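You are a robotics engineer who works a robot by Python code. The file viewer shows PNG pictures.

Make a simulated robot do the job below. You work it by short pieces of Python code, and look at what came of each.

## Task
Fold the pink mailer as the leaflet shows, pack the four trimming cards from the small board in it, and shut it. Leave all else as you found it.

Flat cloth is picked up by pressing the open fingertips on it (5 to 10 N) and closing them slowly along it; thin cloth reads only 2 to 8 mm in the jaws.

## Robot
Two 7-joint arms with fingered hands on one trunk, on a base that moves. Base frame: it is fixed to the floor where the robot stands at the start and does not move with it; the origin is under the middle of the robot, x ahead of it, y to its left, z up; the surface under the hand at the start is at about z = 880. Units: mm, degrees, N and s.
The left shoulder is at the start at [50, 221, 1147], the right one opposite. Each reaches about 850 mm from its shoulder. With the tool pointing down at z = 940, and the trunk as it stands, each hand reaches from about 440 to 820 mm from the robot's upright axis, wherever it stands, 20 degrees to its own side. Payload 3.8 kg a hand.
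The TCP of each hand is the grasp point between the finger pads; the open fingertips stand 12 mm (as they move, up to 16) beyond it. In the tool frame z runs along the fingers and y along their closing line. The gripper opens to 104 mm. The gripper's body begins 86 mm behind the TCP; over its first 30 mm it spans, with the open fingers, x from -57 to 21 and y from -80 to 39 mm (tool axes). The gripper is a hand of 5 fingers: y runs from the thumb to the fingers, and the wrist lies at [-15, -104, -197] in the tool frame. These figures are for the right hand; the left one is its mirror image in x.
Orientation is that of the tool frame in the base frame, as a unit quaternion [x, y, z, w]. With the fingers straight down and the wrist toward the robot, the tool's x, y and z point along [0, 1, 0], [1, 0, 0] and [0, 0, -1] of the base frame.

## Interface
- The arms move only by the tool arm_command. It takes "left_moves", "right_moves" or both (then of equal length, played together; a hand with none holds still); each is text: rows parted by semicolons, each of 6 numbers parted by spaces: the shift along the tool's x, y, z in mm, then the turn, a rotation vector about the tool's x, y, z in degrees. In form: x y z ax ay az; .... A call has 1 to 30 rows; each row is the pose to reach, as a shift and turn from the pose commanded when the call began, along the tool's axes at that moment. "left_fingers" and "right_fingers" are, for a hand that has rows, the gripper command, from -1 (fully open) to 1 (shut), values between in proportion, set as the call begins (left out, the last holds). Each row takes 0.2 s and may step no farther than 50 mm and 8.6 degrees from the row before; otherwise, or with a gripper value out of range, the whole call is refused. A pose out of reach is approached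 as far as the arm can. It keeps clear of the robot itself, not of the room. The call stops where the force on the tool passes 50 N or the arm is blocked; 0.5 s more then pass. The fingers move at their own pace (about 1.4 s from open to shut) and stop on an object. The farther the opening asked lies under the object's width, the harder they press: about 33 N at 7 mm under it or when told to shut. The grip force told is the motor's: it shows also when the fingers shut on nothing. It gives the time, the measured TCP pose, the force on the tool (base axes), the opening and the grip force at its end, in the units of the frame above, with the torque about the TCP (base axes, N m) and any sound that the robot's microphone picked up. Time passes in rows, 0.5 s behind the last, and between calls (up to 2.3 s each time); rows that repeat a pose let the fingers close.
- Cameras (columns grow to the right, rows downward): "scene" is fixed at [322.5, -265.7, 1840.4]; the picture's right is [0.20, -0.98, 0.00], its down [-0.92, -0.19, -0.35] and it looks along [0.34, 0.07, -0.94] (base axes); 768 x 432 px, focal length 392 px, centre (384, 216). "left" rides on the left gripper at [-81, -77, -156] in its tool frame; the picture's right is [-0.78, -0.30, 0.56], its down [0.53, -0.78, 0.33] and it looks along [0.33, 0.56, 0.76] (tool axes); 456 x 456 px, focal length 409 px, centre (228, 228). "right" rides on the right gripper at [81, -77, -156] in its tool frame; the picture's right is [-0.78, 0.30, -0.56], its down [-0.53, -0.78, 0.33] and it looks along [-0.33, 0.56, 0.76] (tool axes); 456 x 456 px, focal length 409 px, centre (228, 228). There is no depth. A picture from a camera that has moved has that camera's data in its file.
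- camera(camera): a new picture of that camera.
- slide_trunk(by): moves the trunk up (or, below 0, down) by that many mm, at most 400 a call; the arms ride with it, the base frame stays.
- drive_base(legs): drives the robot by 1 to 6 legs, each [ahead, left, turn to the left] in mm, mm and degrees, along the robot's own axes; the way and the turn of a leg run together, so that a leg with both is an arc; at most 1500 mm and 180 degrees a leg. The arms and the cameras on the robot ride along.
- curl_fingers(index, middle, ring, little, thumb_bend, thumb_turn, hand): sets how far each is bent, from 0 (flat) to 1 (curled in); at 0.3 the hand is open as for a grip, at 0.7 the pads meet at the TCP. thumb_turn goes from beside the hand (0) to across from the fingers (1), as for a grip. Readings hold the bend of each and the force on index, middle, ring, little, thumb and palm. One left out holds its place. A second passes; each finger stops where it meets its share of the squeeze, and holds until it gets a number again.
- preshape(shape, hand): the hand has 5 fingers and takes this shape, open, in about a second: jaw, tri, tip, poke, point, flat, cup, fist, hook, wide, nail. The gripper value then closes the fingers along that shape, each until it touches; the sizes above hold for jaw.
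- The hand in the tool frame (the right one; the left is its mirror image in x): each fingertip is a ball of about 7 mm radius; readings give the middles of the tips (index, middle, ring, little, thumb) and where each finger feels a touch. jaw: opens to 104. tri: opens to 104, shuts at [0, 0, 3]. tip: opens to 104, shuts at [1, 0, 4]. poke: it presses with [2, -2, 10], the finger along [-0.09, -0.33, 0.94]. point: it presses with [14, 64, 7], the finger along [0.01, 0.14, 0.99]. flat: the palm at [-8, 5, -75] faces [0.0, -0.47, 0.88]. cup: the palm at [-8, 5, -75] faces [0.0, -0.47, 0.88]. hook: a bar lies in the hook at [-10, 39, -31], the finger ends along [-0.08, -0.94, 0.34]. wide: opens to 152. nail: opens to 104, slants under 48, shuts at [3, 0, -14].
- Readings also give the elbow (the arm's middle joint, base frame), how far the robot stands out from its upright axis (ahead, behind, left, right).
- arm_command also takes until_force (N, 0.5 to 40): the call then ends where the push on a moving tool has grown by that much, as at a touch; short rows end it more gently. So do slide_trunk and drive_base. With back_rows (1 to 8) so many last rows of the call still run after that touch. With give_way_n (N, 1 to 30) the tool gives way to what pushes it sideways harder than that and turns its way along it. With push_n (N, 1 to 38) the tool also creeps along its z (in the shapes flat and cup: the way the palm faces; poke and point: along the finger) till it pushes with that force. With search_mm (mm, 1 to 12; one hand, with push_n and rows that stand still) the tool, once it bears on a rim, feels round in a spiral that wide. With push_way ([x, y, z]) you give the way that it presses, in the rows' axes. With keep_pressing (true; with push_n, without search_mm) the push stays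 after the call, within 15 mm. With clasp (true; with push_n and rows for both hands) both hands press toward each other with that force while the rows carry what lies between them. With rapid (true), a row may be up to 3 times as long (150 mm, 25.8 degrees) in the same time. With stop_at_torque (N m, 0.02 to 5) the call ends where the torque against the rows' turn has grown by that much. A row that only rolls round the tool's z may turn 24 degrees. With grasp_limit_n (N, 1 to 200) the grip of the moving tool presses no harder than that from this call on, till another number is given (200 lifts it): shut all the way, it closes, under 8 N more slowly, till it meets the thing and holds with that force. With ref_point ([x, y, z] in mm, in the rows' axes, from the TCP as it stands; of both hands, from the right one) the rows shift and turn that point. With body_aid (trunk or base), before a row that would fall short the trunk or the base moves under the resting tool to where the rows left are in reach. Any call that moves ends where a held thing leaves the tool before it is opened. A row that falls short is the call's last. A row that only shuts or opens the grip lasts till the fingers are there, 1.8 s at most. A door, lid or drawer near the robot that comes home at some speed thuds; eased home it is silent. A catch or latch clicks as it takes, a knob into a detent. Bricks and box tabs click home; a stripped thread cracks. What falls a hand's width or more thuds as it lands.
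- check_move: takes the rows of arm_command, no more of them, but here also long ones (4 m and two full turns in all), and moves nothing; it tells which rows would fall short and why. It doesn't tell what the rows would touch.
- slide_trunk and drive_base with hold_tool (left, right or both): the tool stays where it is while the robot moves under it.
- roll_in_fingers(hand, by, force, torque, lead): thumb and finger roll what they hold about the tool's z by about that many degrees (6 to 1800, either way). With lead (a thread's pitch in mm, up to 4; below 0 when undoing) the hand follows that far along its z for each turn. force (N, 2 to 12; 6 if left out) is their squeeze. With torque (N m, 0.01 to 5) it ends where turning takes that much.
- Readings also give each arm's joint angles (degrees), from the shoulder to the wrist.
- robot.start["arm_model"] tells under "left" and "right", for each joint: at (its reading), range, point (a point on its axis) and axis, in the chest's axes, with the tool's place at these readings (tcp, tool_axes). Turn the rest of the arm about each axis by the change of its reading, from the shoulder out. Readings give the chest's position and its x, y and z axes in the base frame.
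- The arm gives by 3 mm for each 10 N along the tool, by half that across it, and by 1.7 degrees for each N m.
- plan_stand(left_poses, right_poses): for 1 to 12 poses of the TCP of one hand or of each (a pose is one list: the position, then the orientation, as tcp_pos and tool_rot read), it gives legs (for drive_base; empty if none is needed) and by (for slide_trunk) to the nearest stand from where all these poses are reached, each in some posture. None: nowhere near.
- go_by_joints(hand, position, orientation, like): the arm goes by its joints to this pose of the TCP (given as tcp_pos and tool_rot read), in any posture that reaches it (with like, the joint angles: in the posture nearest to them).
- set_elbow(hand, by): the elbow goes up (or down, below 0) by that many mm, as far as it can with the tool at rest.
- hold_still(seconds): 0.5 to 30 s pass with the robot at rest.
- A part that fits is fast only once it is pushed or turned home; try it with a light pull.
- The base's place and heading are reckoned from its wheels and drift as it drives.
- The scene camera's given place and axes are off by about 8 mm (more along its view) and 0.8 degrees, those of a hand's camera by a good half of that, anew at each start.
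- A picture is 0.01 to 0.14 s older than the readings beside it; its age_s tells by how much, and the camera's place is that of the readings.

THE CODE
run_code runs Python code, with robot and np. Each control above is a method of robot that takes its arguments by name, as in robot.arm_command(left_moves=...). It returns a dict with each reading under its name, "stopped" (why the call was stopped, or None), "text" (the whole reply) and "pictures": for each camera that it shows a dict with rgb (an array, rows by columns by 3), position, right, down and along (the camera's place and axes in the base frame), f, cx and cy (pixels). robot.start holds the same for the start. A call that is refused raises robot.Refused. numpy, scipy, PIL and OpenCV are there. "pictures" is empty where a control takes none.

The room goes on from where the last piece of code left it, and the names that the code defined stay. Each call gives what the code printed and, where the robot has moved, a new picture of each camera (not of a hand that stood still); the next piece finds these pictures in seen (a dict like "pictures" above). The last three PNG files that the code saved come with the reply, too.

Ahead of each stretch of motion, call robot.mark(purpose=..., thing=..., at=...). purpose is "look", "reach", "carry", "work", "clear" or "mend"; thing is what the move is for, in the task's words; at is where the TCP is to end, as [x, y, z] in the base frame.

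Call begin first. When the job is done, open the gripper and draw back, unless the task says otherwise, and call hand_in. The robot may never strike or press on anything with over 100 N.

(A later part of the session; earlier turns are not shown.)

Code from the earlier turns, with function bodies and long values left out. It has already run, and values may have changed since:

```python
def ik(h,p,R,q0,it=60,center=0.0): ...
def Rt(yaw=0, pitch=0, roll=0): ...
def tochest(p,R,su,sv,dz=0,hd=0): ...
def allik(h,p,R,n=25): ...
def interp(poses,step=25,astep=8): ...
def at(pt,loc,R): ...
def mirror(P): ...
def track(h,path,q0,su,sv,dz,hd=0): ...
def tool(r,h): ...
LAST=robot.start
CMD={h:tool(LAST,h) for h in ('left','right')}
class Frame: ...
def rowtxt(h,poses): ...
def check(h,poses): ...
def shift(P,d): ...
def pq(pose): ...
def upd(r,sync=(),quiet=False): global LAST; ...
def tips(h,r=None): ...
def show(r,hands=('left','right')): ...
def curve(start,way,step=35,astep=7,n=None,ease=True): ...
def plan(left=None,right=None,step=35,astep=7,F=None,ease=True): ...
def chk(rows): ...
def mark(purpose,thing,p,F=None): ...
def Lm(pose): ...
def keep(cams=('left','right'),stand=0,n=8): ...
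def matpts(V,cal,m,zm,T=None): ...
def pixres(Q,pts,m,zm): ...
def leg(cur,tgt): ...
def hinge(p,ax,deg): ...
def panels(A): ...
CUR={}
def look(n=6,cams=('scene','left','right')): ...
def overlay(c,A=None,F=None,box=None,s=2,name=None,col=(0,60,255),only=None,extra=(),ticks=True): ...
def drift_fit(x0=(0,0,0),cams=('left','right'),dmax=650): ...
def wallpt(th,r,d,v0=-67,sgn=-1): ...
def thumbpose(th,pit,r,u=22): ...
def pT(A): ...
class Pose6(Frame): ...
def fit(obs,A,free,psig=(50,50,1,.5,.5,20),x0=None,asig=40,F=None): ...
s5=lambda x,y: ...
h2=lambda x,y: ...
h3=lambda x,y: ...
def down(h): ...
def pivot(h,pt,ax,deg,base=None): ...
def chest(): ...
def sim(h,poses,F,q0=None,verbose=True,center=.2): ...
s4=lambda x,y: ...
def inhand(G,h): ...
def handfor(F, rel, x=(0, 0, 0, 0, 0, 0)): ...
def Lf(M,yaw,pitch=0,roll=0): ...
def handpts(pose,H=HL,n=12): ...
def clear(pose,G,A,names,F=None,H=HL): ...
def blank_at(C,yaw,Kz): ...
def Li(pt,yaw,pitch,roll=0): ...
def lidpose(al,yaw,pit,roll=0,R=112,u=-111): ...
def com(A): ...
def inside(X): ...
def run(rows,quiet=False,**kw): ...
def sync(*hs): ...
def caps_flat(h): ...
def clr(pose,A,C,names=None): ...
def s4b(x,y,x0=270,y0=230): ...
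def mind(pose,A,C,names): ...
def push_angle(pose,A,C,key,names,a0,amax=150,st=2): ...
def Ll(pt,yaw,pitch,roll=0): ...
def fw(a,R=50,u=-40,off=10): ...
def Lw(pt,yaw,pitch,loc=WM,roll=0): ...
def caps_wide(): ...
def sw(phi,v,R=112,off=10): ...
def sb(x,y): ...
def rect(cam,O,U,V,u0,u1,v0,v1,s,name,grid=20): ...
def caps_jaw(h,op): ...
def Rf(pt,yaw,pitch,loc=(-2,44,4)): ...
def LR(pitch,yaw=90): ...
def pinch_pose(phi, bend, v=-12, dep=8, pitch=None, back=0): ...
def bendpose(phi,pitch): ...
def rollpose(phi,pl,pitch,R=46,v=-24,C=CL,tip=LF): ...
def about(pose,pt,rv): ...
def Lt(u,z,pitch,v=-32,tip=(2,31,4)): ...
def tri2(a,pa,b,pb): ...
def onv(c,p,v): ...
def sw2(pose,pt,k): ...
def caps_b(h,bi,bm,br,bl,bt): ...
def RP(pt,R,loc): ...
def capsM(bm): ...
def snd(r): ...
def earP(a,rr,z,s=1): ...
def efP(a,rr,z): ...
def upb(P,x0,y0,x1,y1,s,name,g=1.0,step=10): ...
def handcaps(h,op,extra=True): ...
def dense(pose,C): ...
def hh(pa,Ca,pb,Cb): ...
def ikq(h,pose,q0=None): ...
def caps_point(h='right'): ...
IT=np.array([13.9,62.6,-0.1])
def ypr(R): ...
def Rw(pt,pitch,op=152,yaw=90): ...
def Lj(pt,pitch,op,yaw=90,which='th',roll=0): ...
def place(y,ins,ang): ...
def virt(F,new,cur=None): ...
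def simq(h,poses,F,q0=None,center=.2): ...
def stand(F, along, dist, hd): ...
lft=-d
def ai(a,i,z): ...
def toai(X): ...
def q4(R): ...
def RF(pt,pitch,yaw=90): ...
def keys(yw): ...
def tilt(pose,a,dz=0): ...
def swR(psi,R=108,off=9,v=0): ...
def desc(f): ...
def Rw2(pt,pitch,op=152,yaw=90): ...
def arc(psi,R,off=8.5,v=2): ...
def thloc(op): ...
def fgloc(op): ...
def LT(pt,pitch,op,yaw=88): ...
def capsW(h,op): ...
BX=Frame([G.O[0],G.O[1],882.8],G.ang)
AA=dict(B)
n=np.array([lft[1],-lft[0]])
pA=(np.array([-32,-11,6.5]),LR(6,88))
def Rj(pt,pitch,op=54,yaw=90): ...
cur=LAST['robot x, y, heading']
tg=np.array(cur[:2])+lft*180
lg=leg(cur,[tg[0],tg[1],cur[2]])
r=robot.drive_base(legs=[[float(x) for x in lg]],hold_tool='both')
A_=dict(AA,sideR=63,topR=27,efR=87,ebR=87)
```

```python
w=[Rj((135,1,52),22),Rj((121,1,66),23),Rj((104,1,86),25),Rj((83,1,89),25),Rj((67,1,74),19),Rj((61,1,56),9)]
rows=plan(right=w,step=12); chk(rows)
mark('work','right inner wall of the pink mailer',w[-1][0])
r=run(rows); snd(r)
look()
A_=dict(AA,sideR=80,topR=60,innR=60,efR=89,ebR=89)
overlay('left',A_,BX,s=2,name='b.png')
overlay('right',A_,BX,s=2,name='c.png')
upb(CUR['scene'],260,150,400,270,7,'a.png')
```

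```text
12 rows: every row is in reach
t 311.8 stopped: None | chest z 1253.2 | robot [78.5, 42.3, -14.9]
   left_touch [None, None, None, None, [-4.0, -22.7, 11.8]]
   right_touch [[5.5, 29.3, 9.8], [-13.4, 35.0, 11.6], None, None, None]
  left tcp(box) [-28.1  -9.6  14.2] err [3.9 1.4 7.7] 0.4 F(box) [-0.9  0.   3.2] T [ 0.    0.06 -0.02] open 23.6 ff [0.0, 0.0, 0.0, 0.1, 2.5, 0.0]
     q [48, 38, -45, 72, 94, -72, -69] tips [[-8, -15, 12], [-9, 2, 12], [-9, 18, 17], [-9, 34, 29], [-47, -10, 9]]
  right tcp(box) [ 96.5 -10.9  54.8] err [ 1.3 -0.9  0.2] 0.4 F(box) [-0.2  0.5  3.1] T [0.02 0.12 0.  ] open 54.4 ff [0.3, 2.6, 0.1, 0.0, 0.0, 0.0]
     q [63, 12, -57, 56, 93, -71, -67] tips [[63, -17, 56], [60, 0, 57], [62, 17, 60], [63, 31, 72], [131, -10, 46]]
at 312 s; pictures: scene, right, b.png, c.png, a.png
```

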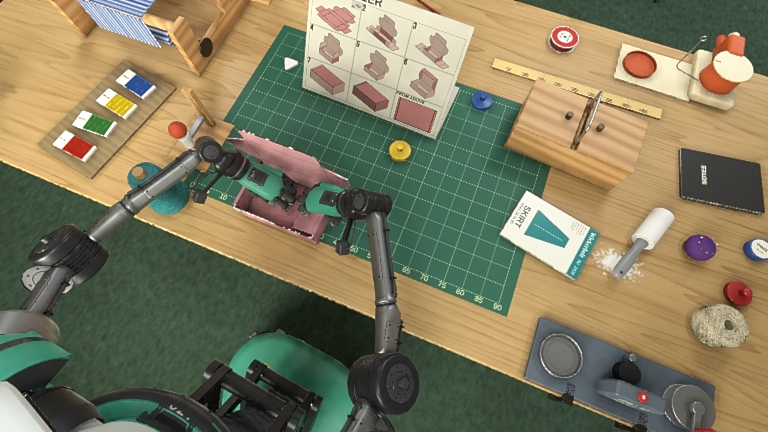

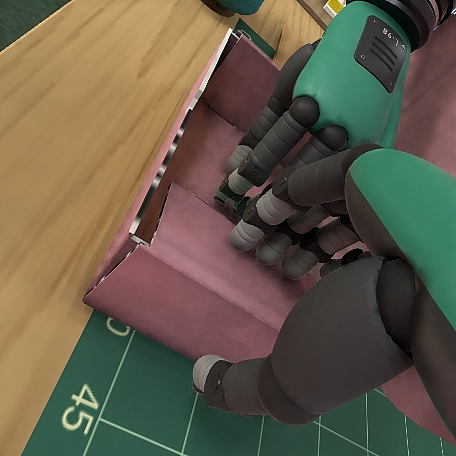

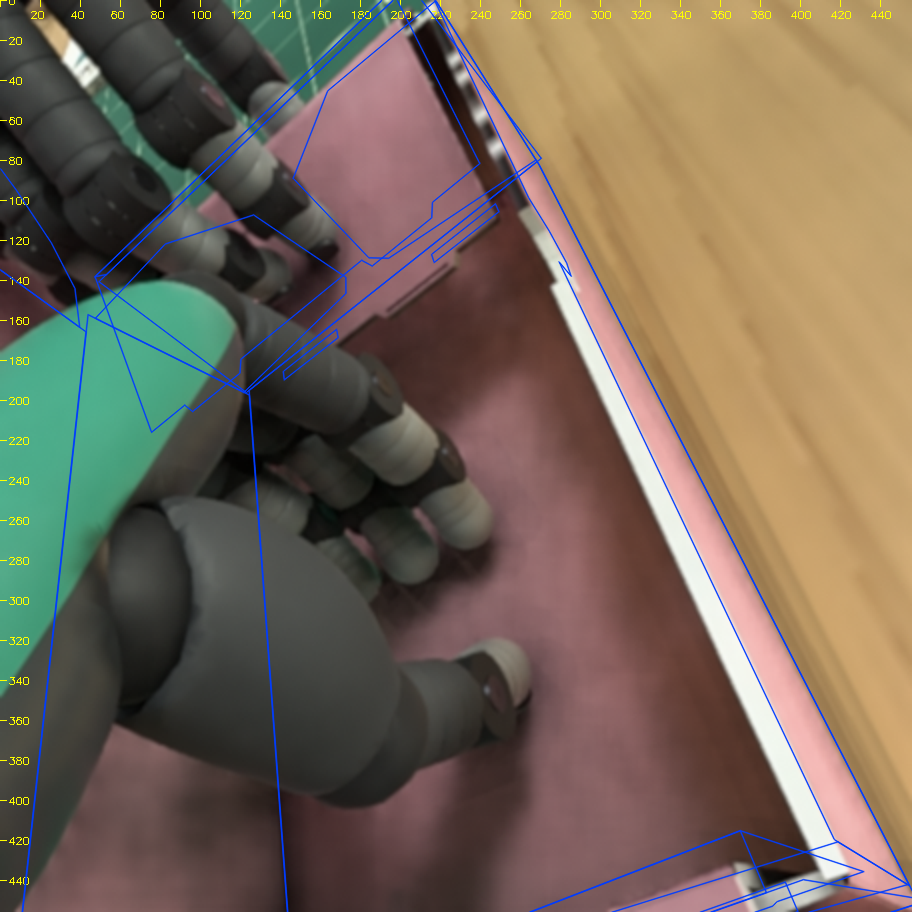

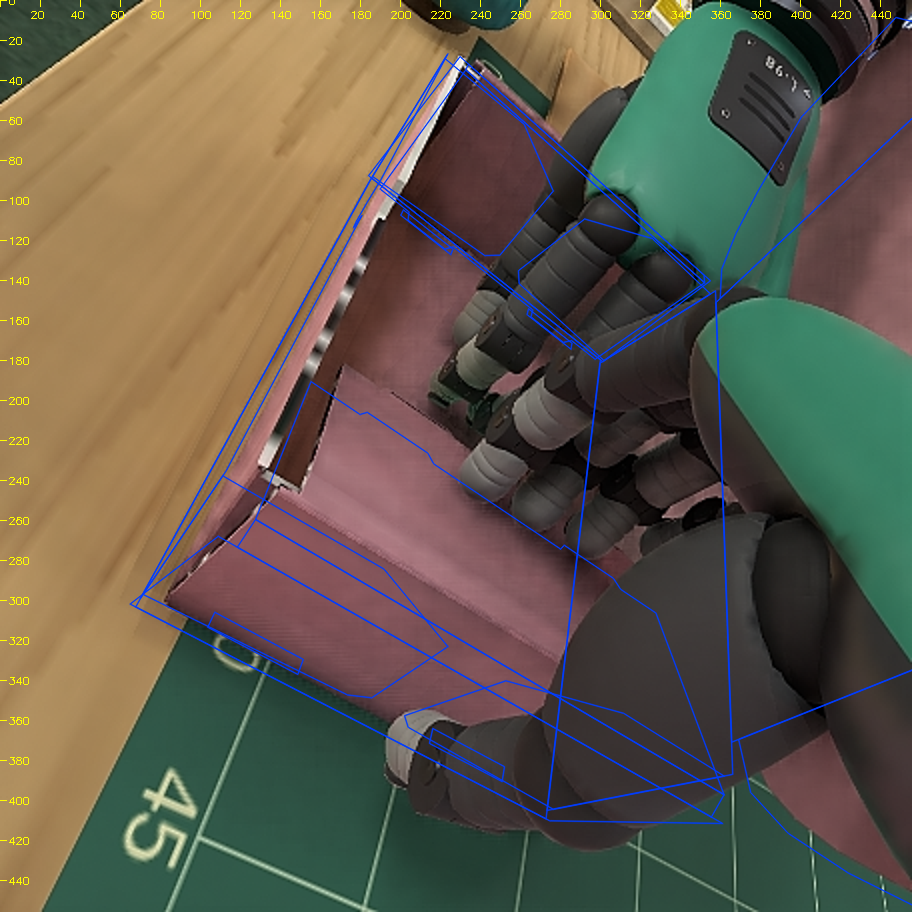

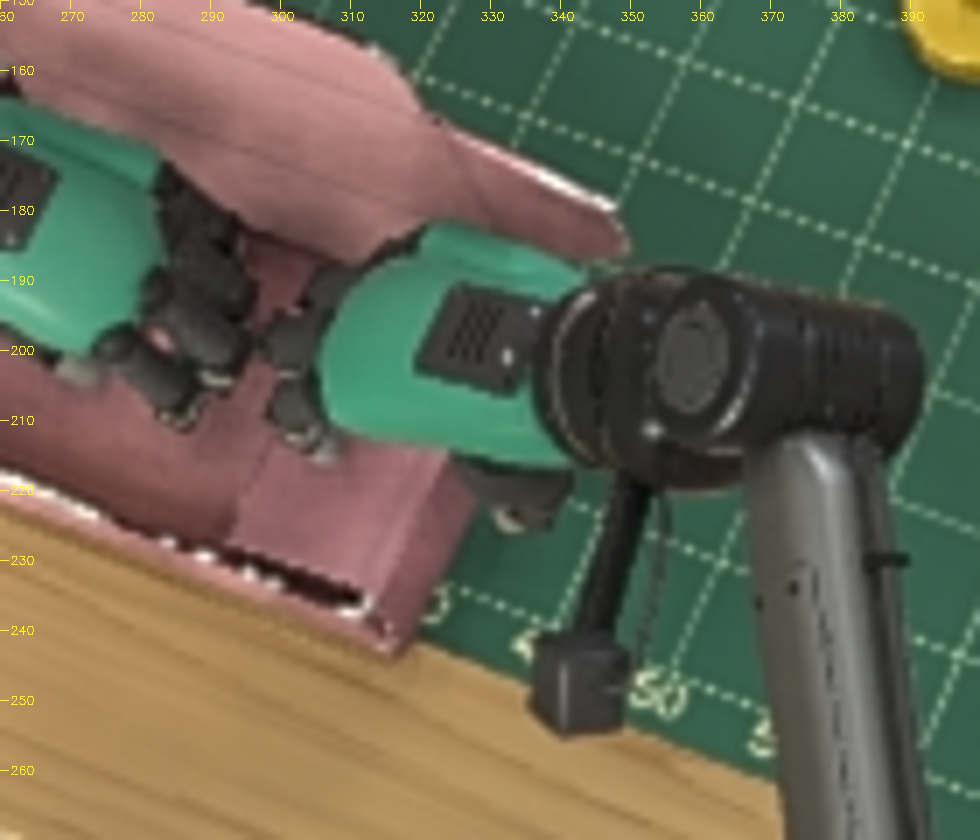

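```python
sync('left')
upb(CUR['right'],70,160,250,330,6,'a.png')
upb(CUR['left'],150,0,300,190,6,'b.png')
```

```text
at 312 s; pictures: a.png, b.png
```

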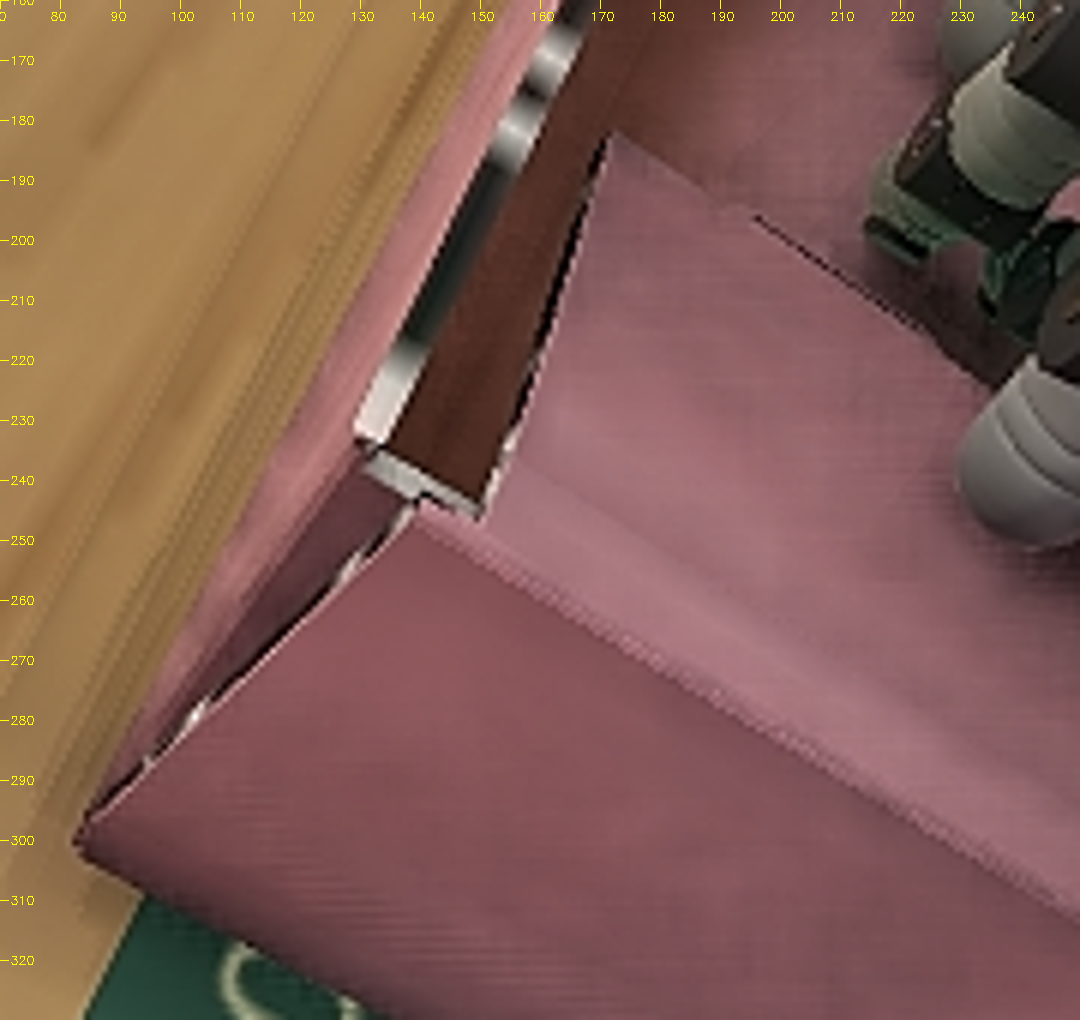

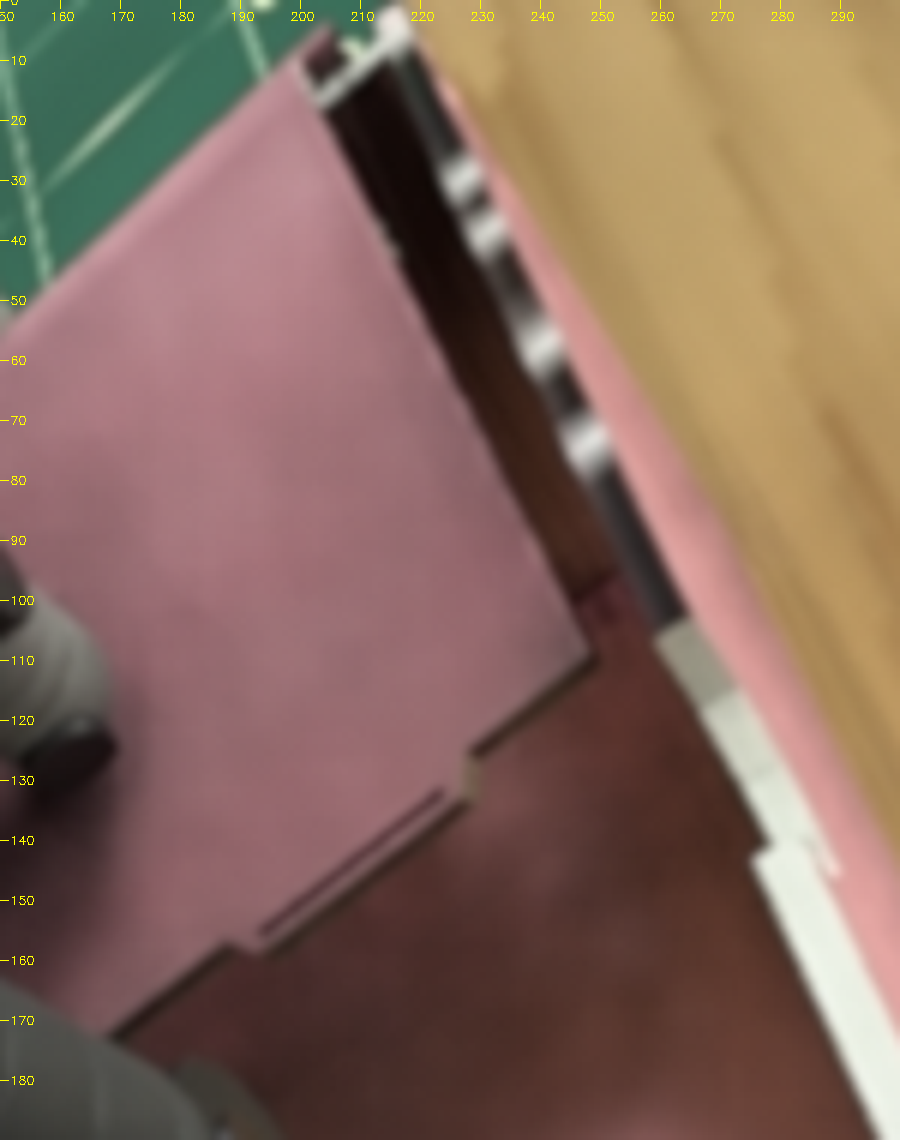

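```python
obs=[('right',(82.5,301),'sideR',(108,-68.5,-2.5)),('right',(139,244.5),'sideR',(172,-68.5,-1.2)),('right',(171.5,182),'innR',(240,-62,-2.5)),('right',(154.5,236),'innR',(178,-64.5,-2)),('right',(132,232.5),'front',(105.5,-130,-1.2)),('right',(230,31),'front',(-105.5,-130,-1.2)),
('left',(248.5,108.5),'innR',(240,-62,-2.5)),('left',(226,132),'innR',(243.5,-45,-2.5)),('left',(193.5,158),'innR',(243.5,-25,-2.5)),('left',(262,105),'front',(10,-130,-1.2)),('left',(279,141.5),'front',(-10,-130,-1.2)),('left',(215.5,5),'front',(105.5,-130,-1.2)),('left',(203,17),'innR',(178,-64.5,-2.5))]
G,B=fit(obs,dict(AA,sideR=88,topR=60,innR=55,efR=90,ebR=90),['sideR','topR','innR','front'],psig=(30,30,0.7,0.5,0.5,10))
print(G.O,G.ang,BX.inv(G.O))
overlay('left',B,G,s=2,name='b.png')
overlay('right',B,G,s=2,name='c.png')
```

```text
pose [-6.5  1.9  0.8 -0.2 -0.4  1.5] {'sideR': '88.4±0.5', 'topR': '109.7±6.8', 'innR': '5.3±7.4', 'front': '85.7±0.5'} res [-4.1  0.7 -1.5  0.7 -5.1 -1.3 -2.2 -0.1 -1.2 -1.6 -4.5 -6.5 -1.   1.1 -2.4  4.6 -0.7  3.4 -0.5  2.7 -0.6 -0.2 -5.8 -0.  -6.5 -0.7]
[637.76  50.19 883.61] -7.917790684950344 [-6.51  1.93  0.81]
at 312 s; pictures: b.png, c.png
```

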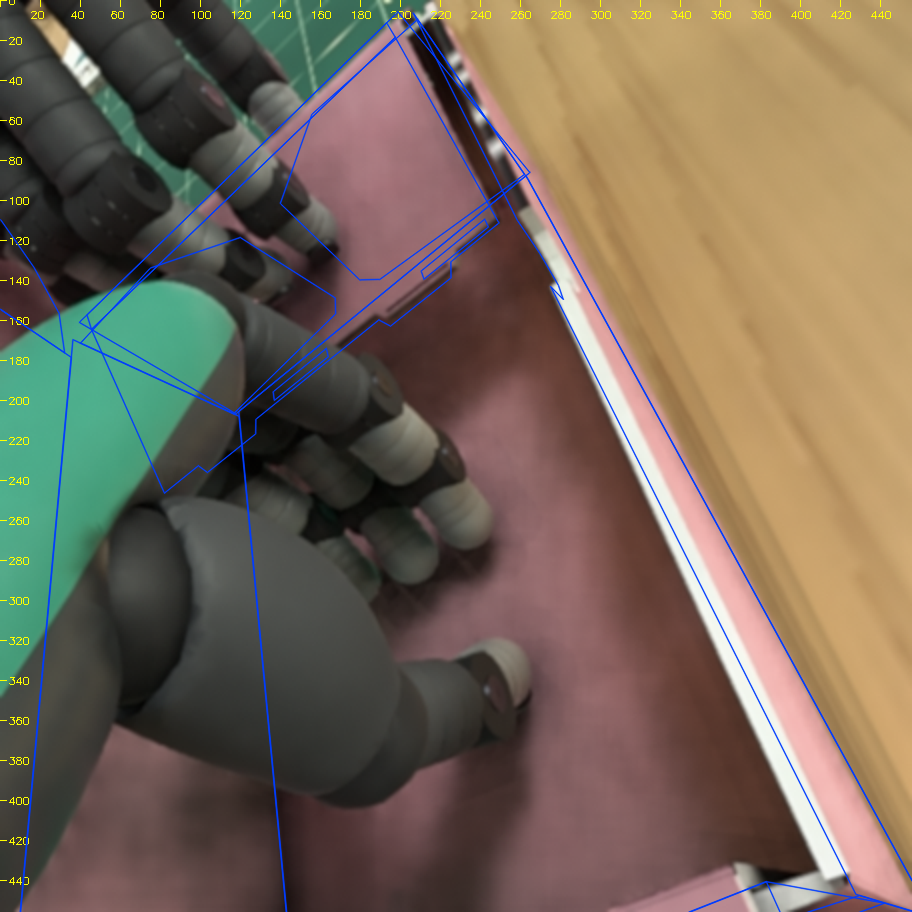

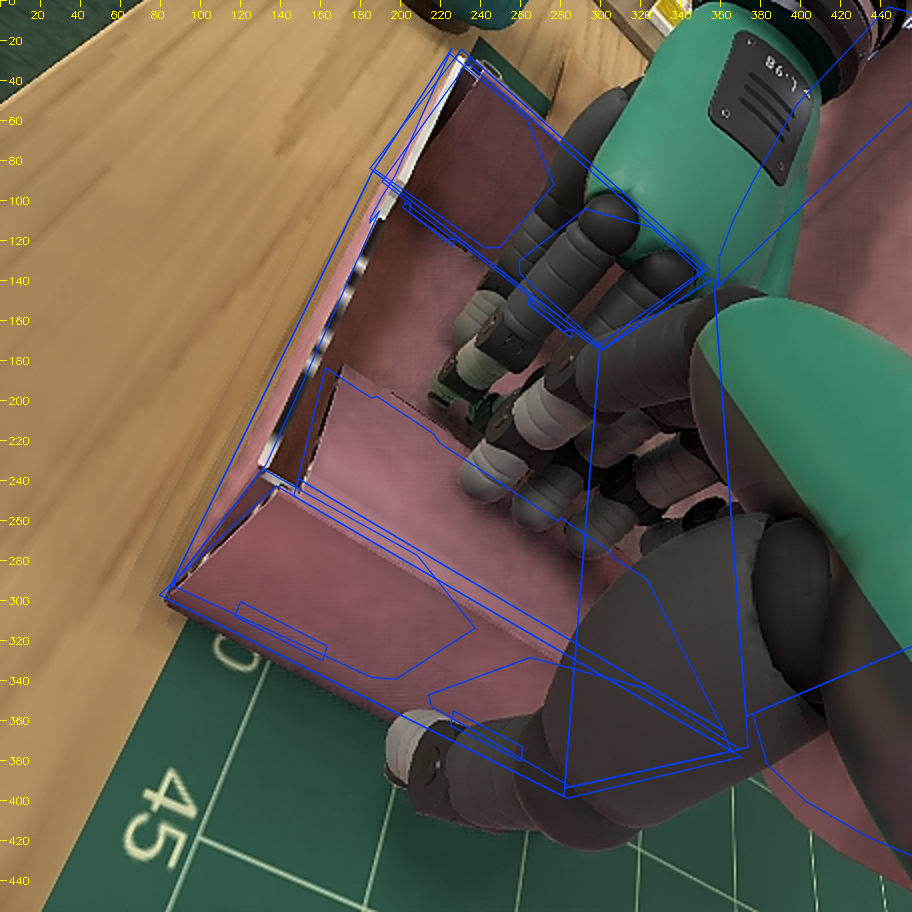

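```python
BX=Frame(BX.p((-5.5,2,0)),-8.5); AA.update(sideR=88,topR=80,innR=35,efR=90,ebR=90,front=85.5)
print(BX.invp(CMD['right']))
w=[(np.array([102,-11,43.]),Rt(90,5)),(np.array([104,-10,32.]),Rt(90,1)),(np.array([104.5,-10,25.]),Rt(90,0))]
rows=plan(right=w,step=6); rows['right']=list(rows['right'])+[rows['right'][-1]]*4
chk(rows)
mark('work','right inner wall of the pink mailer',w[-1][0])
r=run(rows,right_fingers=1,grasp_limit_n=9); snd(r)
look()
A_=dict(AA,sideR=90,topR=88,innR=85)
overlay('left',A_,BX,s=2,name='b.png')
overlay('right',A_,BX,s=2,name='c.png')
```

```text
(array([100.49, -13.69,  54.63]), array([[-0.02, -0.99, -0.16],
       [-1.  ,  0.02,  0.  ],
       [-0.  ,  0.16, -0.99]]))
11 rows: every row is in reach
t 314.6 stopped: None | chest z 1255.4 | robot [78.5, 42.2, -14.9]
   left_mean force [-0.15, -0.13, 3.77]
   left_touch [None, None, None, None, [-3.5, -23.7, 12.3]]
   right_mean force [0.54, 1.36, 3.09]
   right_touch [None, None, [-27.3, 24.3, 3.3], [-43.2, 18.3, -9.9], [0.2, -6.9, 3.3]]
  left tcp(box) [-22.8 -11.6  15.8] err [ 0.  -0.3  1.6] 0.1 F(box) [ 0.7 -0.3  2.7] T [-0.04  0.05  0.05] open 23.2 ff [0.0, 0.0, 0.0, 0.0, 3.8, 0.0]
     q [48, 38, -45, 72, 94, -72, -69] tips [[-3, -17, 14], [-4, 0, 14], [-3, 15, 18], [-3, 32, 30], [-42, -11, 11]]
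  right tcp(box) [105.4 -11.8  23.3] err [ 0.9 -1.8 -1.7] 0.2 F(box) [-0.9  0.2  2.9] T [0.08 0.03 0.09] open 34.0 ff [0.0, 0.0, 0.7, 1.5, 0.9, 0.1]
     q [66, 8, -64, 50, 90, -71, -66] tips [[72, -18, 19], [69, -1, 20], [75, 15, 23], [84, 31, 34], [119, -12, 21]]
at 315 s; pictures: scene, right, b.png, c.png
```

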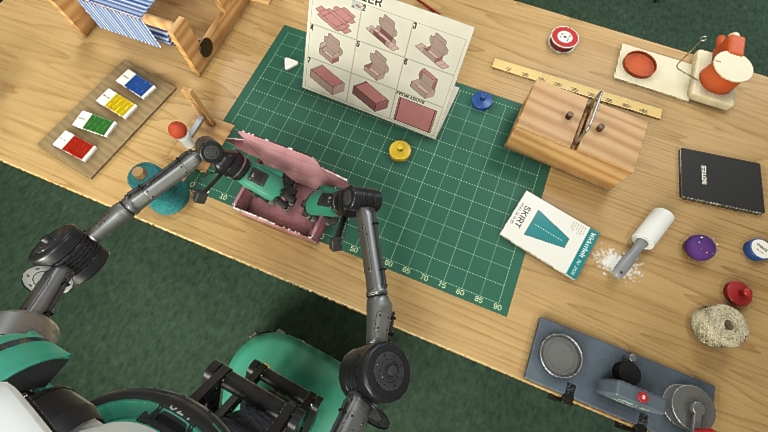

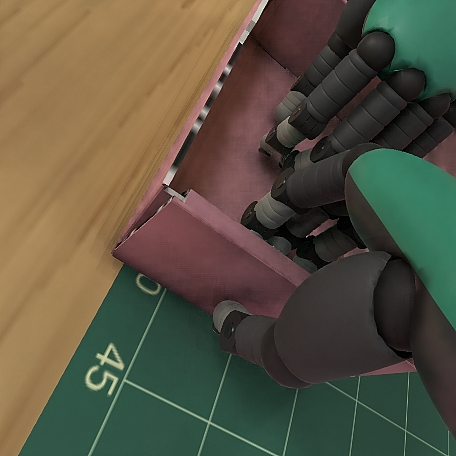

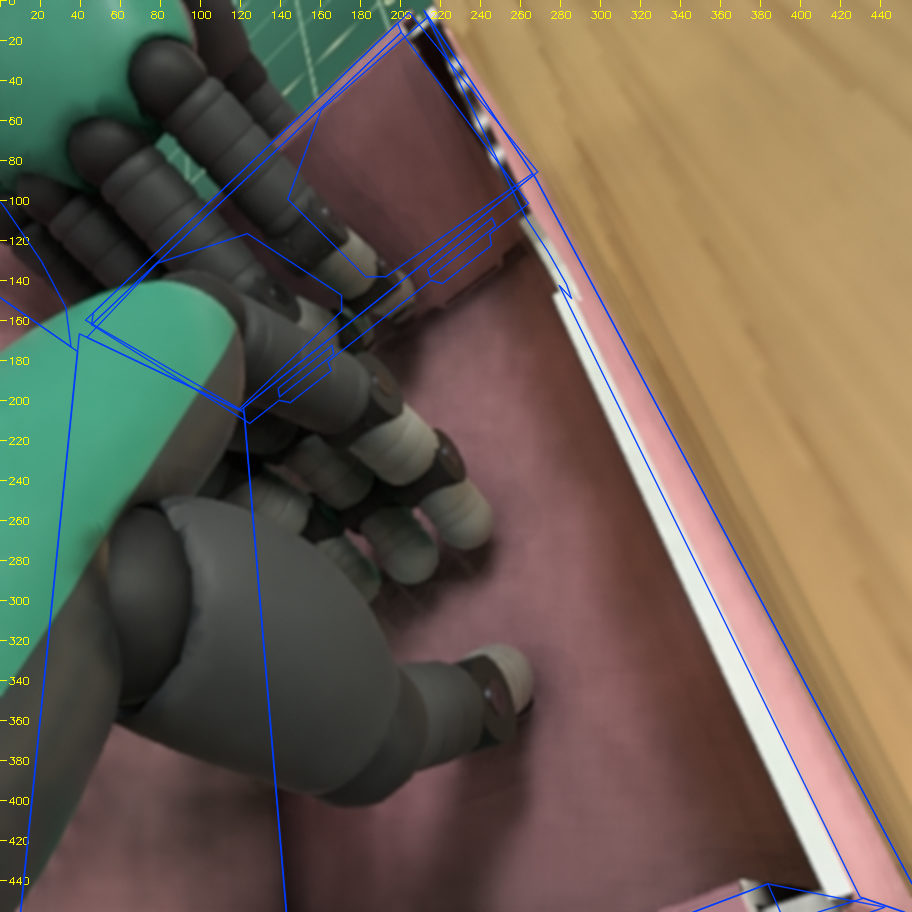

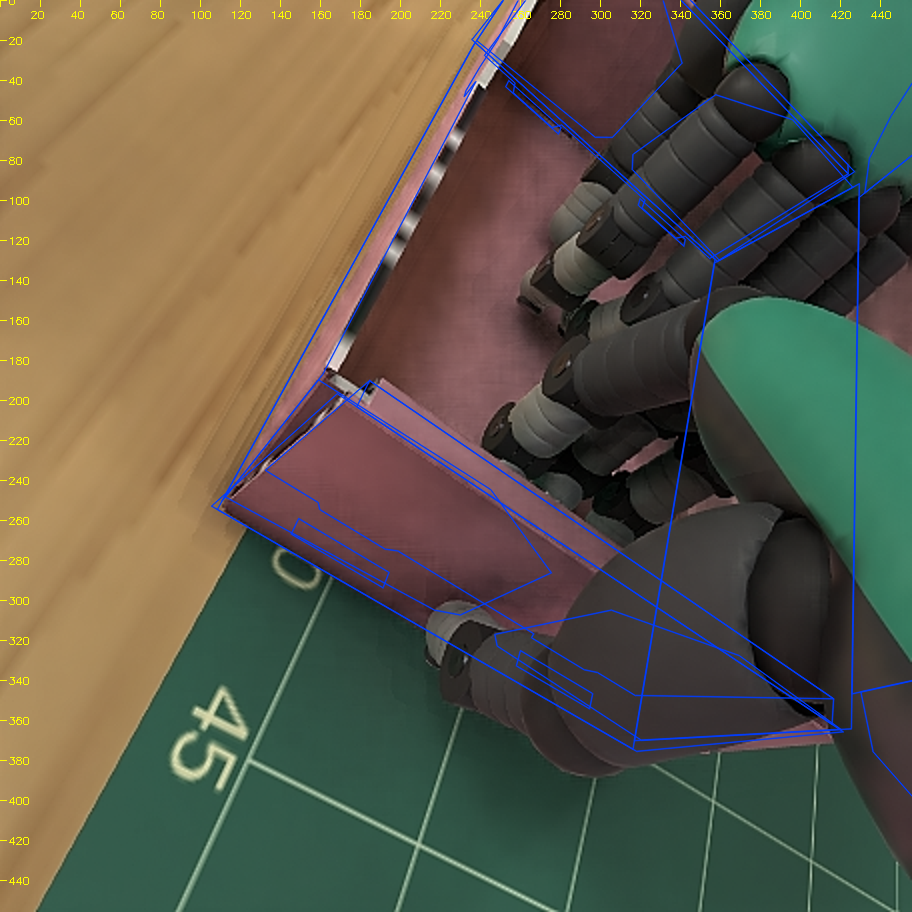

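```python
rows={'right':[CMD['right']]*5}
mark('work','right inner wall of the pink mailer',BX.invp(CMD['right'])[0])
r=run(rows,right_fingers=1,grasp_limit_n=22); snd(r)
print(r['right_bend'],r['right_gripper_force'])
look()
A_=dict(AA,sideR=90,topR=88,innR=90)
overlay('left',A_,BX,s=2,name='b.png')
upb(CUR['right'],90,150,330,370,4,'c.png')
```

```text
t 316.7 stopped: None | chest z 1255.4 | robot [78.5, 42.2, -14.9]
   left_mean force [0.1, 1.29, 4.43]
   left_touch [None, None, None, None, [-3.4, -24.1, 11.9]]
   right_mean force [-0.46, -2.36, 0.06]
   right_touch [[5.7, 16.2, 3.1], [-11.2, 14.9, 1.9], [-28.5, 15.1, -0.7], None, [0.1, 5.7, -1.3]]
  left tcp(box) [-24.7 -10.2  16.2] err [-1.9  1.   2. ] 0.3 F(box) [-1.8 -0.5  5.8] T [-0.01  0.18  0.  ] open 23.1 ff [0.0, 0.0, 0.1, 0.0, 5.7, 0.0]
     q [48, 38, -45, 72, 94, -72, -69] tips [[-5, -16, 14], [-5, 1, 14], [-5, 17, 19], [-5, 33, 31], [-44, -10, 11]]
  right tcp(box) [107.5 -11.7  22.7] err [ 3.  -1.7 -2.3] 0.4 F(box) [ 2.7 -0.5  0.5] T [-0.03  0.01  0.03] open 21.2 ff [6.1, 0.7, 2.1, 0.0, 11.3, 0.1]
     q [66, 8, -64, 49, 90, -71, -67] tips [[87, -17, 19], [85, -1, 20], [88, 17, 24], [76, 31, 34], [107, -12, 23]]
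[0.61, 0.6, 0.61, 0.53, 0.74, 1.0] 22.0
at 317 s; pictures: scene, right, b.png, c.png
```

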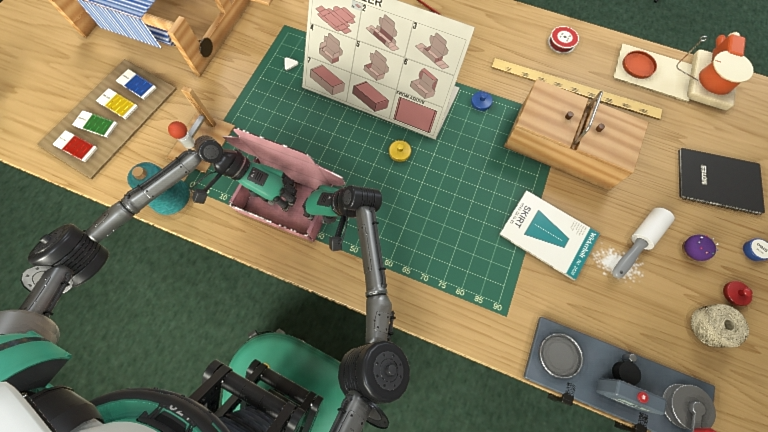

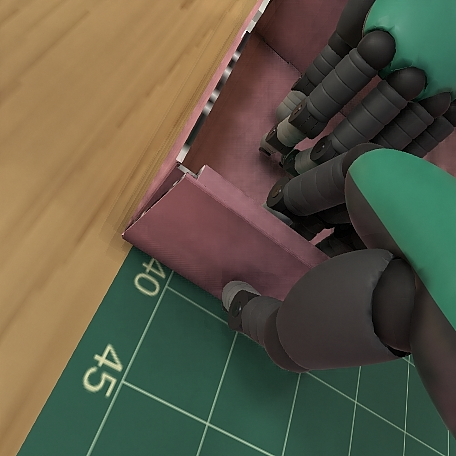

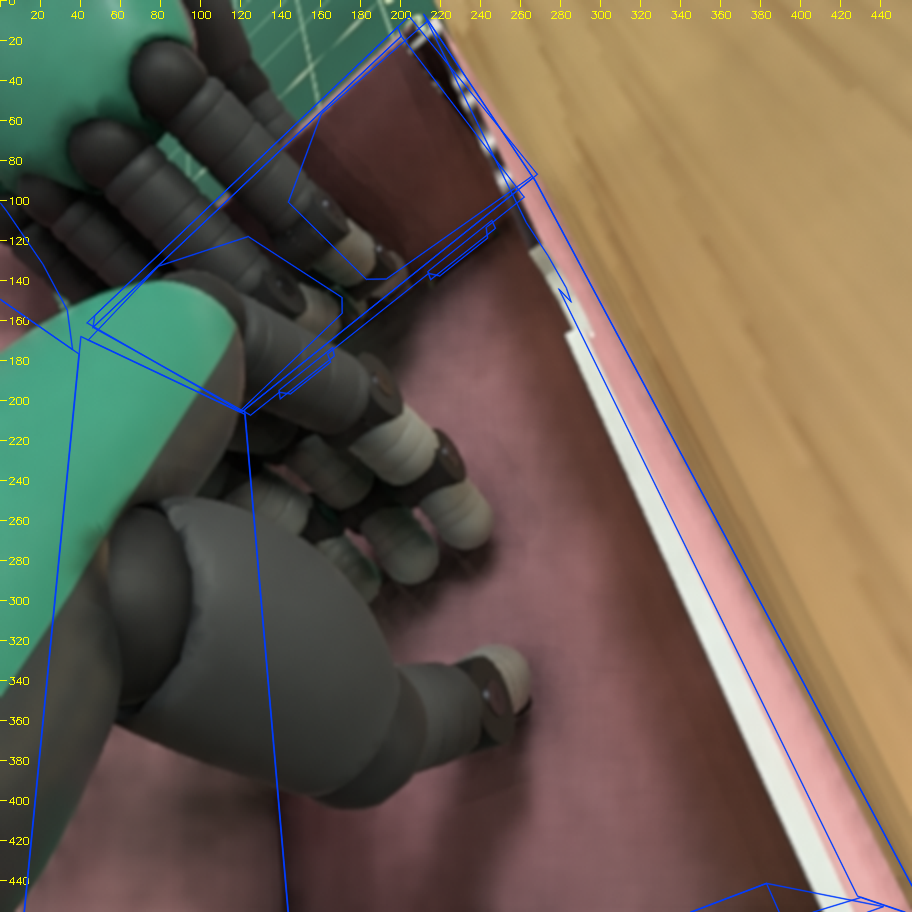

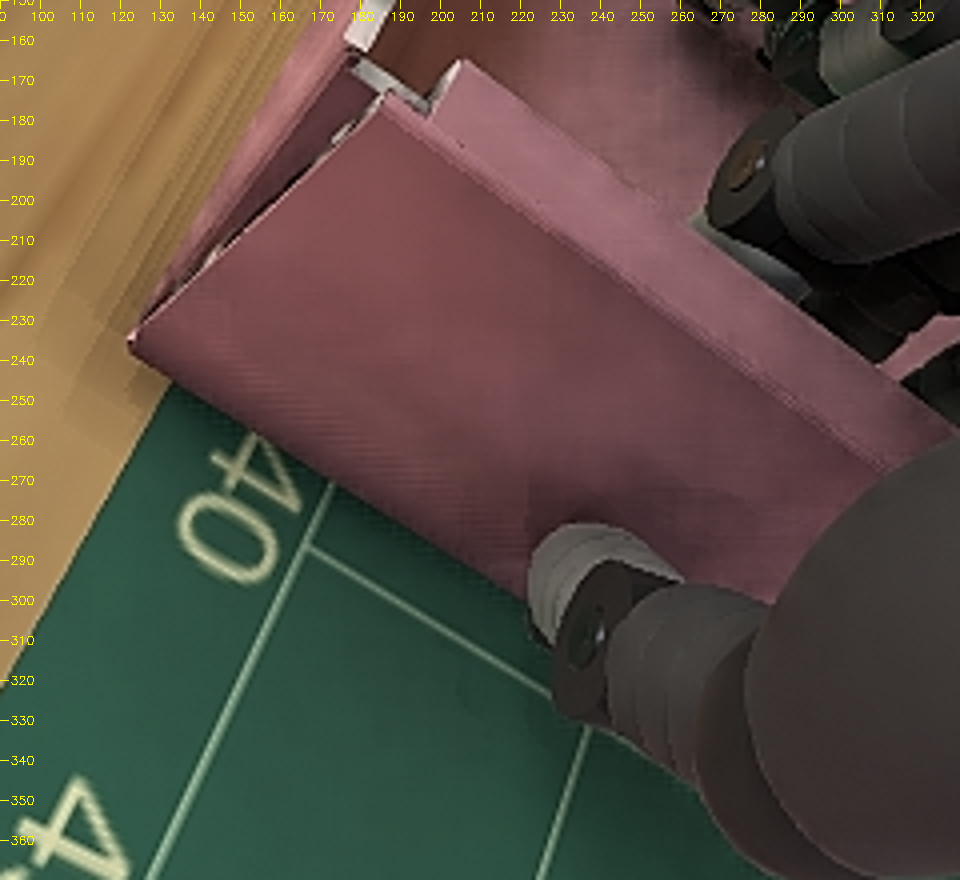

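```python
obs=[('right',(122,237),'sideR',(108,-68.5,-2.5)),('right',(186,173.5),'sideR',(172,-68.5,-1.2)),('right',(204,166.5),'innR',(178,-64.5,-1.2)),('right',(179.5,162),'front',(105.5,-130,-1.2)),
('left',(267,123),'front',(10,-130,-1.2)),('left',(286,165),'front',(-10,-130,-1.2)),('left',(218,12),'front',(105.5,-130,-1.2))]
G,B=fit(obs,dict(AA,sideR=90,topR=65,innR=115),['sideR','topR','front'],psig=(30,30,0.7,0.5,0.5,10))
print(G.O,G.ang,BX.inv(G.O))
overlay('scene',dict(B,innR=180-B['topR']),G,box=(200,110,420,280),s=4,name='a.png')
print(np.array([G.inv(t) for t in tips('right')]).round(1))
print(IT, caps_point('left').keys())
```

```text
pose [-11.9   2.    2.1  -0.3  -0.2   0.4] {'sideR': '90.1±0.8', 'topR': '90.8±6.9', 'front': '84.9±0.7'} res [-1.8  0.4  1.4  1.  -0.6 -0.7 -2.1 -1.1  0.5  3.2 -0.1 -1.1 -5.6  1.7]
[641.36  60.65 884.94] -8.086554161624097 [-11.9    1.96   2.14]
[[ 98.8 -20.2  16.5]
 [ 97.4  -3.7  17.9]
 [ 99.8  14.3  21.2]
 [ 88.2  28.7  32.1]
 [118.5 -15.   20.3]]
[13.9 62.6 -0.1] dict_keys(['i', 'm', 'r', 'l', 't', 'e', 'p', 'b1', 'b2', 'w', 'cam'])
at 317 s; pictures: a.png
```

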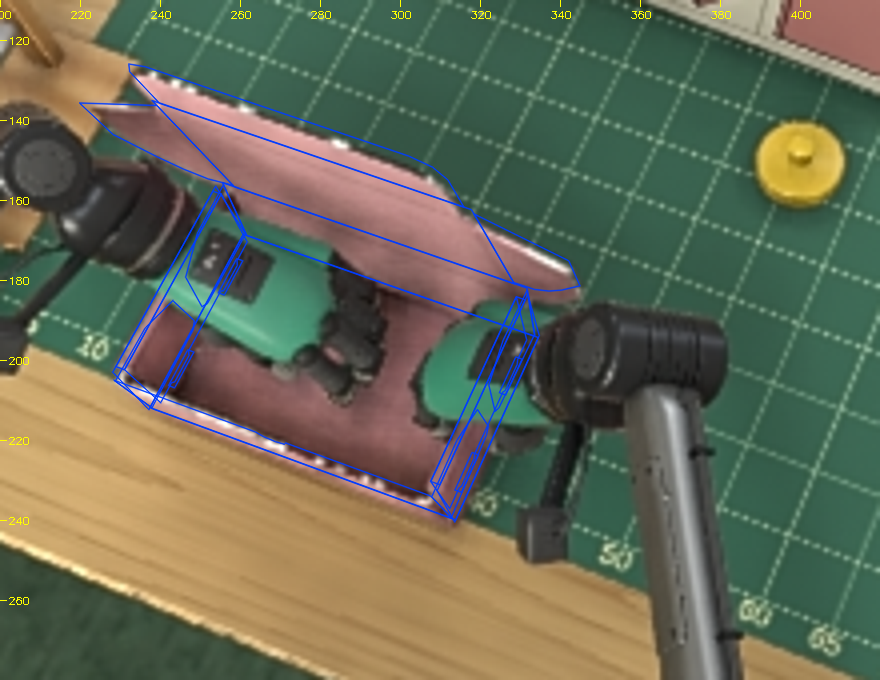

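```python
BX=Frame(BX.p((-10,1.5,0)),-8.3); AA.update(sideR=90,topR=80,innR=100,front=85,back=85)
def Lp(pt,yaw=38,pitch=12,roll=-6): return Lm(RP((-pt[0],pt[1],pt[2]),Rt(yaw,pitch,roll),IT))
ITL=IT*np.array([-1,1,1])
pP=Lp((102.5,-54,72)); print(pP[0],pP[0]+pP[1]@ITL, ypr(pP[1]))
CP=caps_point('left'); pr=BX.invp(tool(LAST,'right')); Cr=handcaps('right',18)
for yaw in (38,50,60):
  for pt in ((102.5,-54,72),(102.5,-54,95)):
    p=Lp(pt,yaw); m=clr(p,AA,CP,['front','sideR','topR','innR','efR','lid','wingR'])
    print(yaw,pt,p[0].round(),hh(p,CP,pr,Cr),sorted([(float(v.split()[0]),k,v) for k,v in m.items()])[:3])
for yaw in (38,50,60): sim('left',[(np.array([-10,-20,95.]),LR(10,80)),Lp((102.5,-54,95),yaw),Lp((102.5,-54,70),yaw)],BX)
```

```text
[ 53.73 -93.96  60.31] [102.5 -54.   72. ] (-37, 12)
38 (102.5, -54, 72) [ 54. -94.  60.] (17, 'i', 'b1') [(-1.0, 'i', '-1 topR@0.0'), (15.0, 'm', '15 front@2.0'), (16.0, 'r', '16 front@2.0')]
38 (102.5, -54, 95) [ 54. -94.  83.] (12, 'i', 'b1') [(21.0, 'i', '21 topR@0.0'), (38.0, 'm', '38 front@2.0'), (39.0, 'r', '39 front@2.0')]
50 (102.5, -54, 72) [ 46. -83.  60.] (17, 'i', 'b1') [(-1.0, 'i', '-1 topR@0.0'), (15.0, 'm', '15 front@2.0'), (20.0, 't', '20 front@0.5')]
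50 (102.5, -54, 95) [ 46. -83.  83.] (13, 'i', 'b1') [(21.0, 'i', '21 topR@0.0'), (38.0, 'm', '38 front@2.0'), (42.0, 'r', '42 front@2.0')]
60 (102.5, -54, 72) [ 42. -73.  60.] (16, 'i', 'b1') [(-1.0, 'i', '-1 topR@0.0'), (18.0, 'm', '18 front@2.0'), (18.0, 't', '18 front@1.0')]
60 (102.5, -54, 95) [ 42. -73.  83.] (13, 'i', 'b1') [(21.0, 'i', '21 topR@0.0'), (39.0, 'm', '39 front@2.0'), (40.0, 't', '40 front@1.0')]
  e0 m46 [47, 46, -41, 87, 95, -69, -52] reach 491 elbow [-296. -320.  231.]
  e0 m17 [33, 50, -48, 127, 28, -61, 31] reach 333 elbow [-315. -366.  204.]
  e0 m19 [31, 50, -50, 125, 24, -58, 32] reach 342 elbow [-315. -373.  198.]
  e0 m46 [47, 46, -41, 87, 95, -69, -52] reach 491 elbow [-296. -320.  231.]
  e0 m22 [34, 54, -47, 122, 44, -52, 12] reach 355 elbow [-328. -367.  220.]
  e0 m24 [32, 53, -48, 120, 42, -48, 12] reach 364 elbow [-326. -372.  213.]
  e0 m46 [47, 46, -41, 87, 95, -69, -52] reach 491 elbow [-296. -320.  231.]
  e0 m28 [36, 54, -45, 116, 61, -48, -7] reach 380 elbow [-328. -362.  225.]
  e0 m30 [34, 53, -47, 114, 59, -46, -9] reach 388 elbow [-326. -366.  218.]
at 317 s; pictures: none, as the robot has not moved
```

```python
pre=Lp((101,-56,99),55)
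wl=[(np.array([-13,-13,55.]),LR(7,88)),(np.array([5,-35,92.]),LR(9,78)),pre]
rows=plan(left=wl,step=25); chk(rows)
Cl=handcaps('left',24)
for p in rows['left']:
    a=BX.invp(p); m=clr(a,AA,Cl,['front','sideL','topL','lid','wingL','tuck'])
    print(a[0].round(),hh(a,Cl,pr,Cr),sorted([(float(v.split()[0]),k,v) for k,v in m.items()])[:2])
mark('reach','top of the right inner wall of the pink mailer',pre[0])
r=run(rows); snd(r)
r=robot.preshape(shape='point',hand='left'); upd(r)
look()
overlay('left',AA,BX,s=2,name='b.png')
overlay('right',AA,BX,s=2,name='c.png')
```

```text
9 rows: every row is in reach
[-13. -13.  26.] (20, 'i', 'i') [(16.0, 'w', '16 wingL@0.5'), (20.0, 'b2', '20 lid@1.0')]
[-13. -13.  48.] (29, 'i', 'i') [(15.0, 'w', '15 tuck@0.4'), (17.0, 'b2', '17 lid@1.0')]
[-10. -17.  70.] (34, 'i', 'i') [(18.0, 'b2', '18 lid@1.0'), (19.0, 'w', '19 tuck@0.4')]
[ -1. -28.  87.] (31, 'i', 'b1') [(28.0, 'b2', '28 tuck@1.0'), (29.0, 'l', '29 lid@3.0')]
[ 10. -41.  92.] (25, 'i', 'b1') [(29.0, 't', '29 front@0.0'), (35.0, 'i', '35 front@0.0')]
[ 20. -53.  92.] (21, 'm', 'b1') [(20.0, 't', '20 front@0.0'), (28.0, 'i', '28 front@0.0')]
[ 29. -64.  91.] (17, 'm', 'b1') [(14.0, 't', '14 front@0.0'), (23.0, 'i', '23 front@0.0')]
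[ 38. -75.  89.] (17, 'm', 'b1') [(14.0, 't', '14 front@0.0'), (19.0, 'i', '19 front@0.0')]
[ 43. -80.  87.] (17, 'm', 'b1') [(16.0, 't', '16 front@0.0'), (17.0, 'i', '17 front@0.0')]
t 319.0 stopped: None | chest z 1252.9 | robot [78.5, 42.2, -14.9]
   right_touch [[7.5, 15.7, 3.2], [-9.8, 15.3, 2.4], [-26.8, 13.9, -1.2], None, [0.5, 6.0, 0.7]]
  left tcp(box) [ 43.  -79.1  87.4] err [0.3 0.8 0.1] 0.2 F(box) [-1.  -0.7 -0.1] T [ 0.03 -0.03 -0.01] open 22.8 ff [0.0, 0.0, 0.1, 0.0, 0.0, 0.1]
     q [34, 54, -44, 120, 53, -50, 3] tips [[63, -72, 87], [52, -59, 89], [43, -47, 95], [34, -35, 108], [27, -90, 80]]
  right tcp(box) [115.7 -12.2  22.9] err [ 1.3 -0.3 -2.1] 0.5 F(box) [-0.   0.1 -0.5] T [-0.04 -0.03 -0.01] open 13.5 ff [9.3, 3.1, 2.0, 0.0, 14.4, 0.0]
     q [66, 8, -64, 49, 90, -71, -66] tips [[95, -19, 19], [95, -1, 21], [97, 15, 24], [85, 31, 35], [114, -13, 23]]
t 320.6 stopped: None | chest z 1252.9 | robot [78.5, 42.2, -14.9]
   right_touch [[6.1, 17.2, 3.9], [-9.9, 14.8, 3.3], [-27.5, 12.9, 0.5], None, [0.9, 6.9, 1.2]]
  left tcp(box) [ 43.8 -79.3  88.3] err [1.1 0.6 1. ] 0.2 F(box) [-0.2  0.1 -0.8] T [-0.01  0.01 -0.02] open 0.2 ff [0.0, 0.0, 0.0, 0.1, 0.0, 0.1]
     q [34, 54, -44, 120, 53, -50, 3] tips [[104, -53, 101], [26, -86, 142], [16, -77, 148], [6, -67, 150], [77, -81, 120]]
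  right tcp(box) [115.4 -12.8  23.2] err [ 0.9 -0.9 -1.8] 0.5 F(box) [-0.5 -0.5 -0.8] T [-0.02  0.07  0.01] open 13.0 ff [11.3, 3.9, 2.0, 0.0, 17.0, 0.0]
     q [66, 8, -64, 49, 90, -71, -66] tips [[94, -19, 19], [95, -2, 20], [96, 15, 23], [84, 30, 35], [114, -14, 22]]
at 321 s; pictures: scene, right, left, b.png, c.png
```

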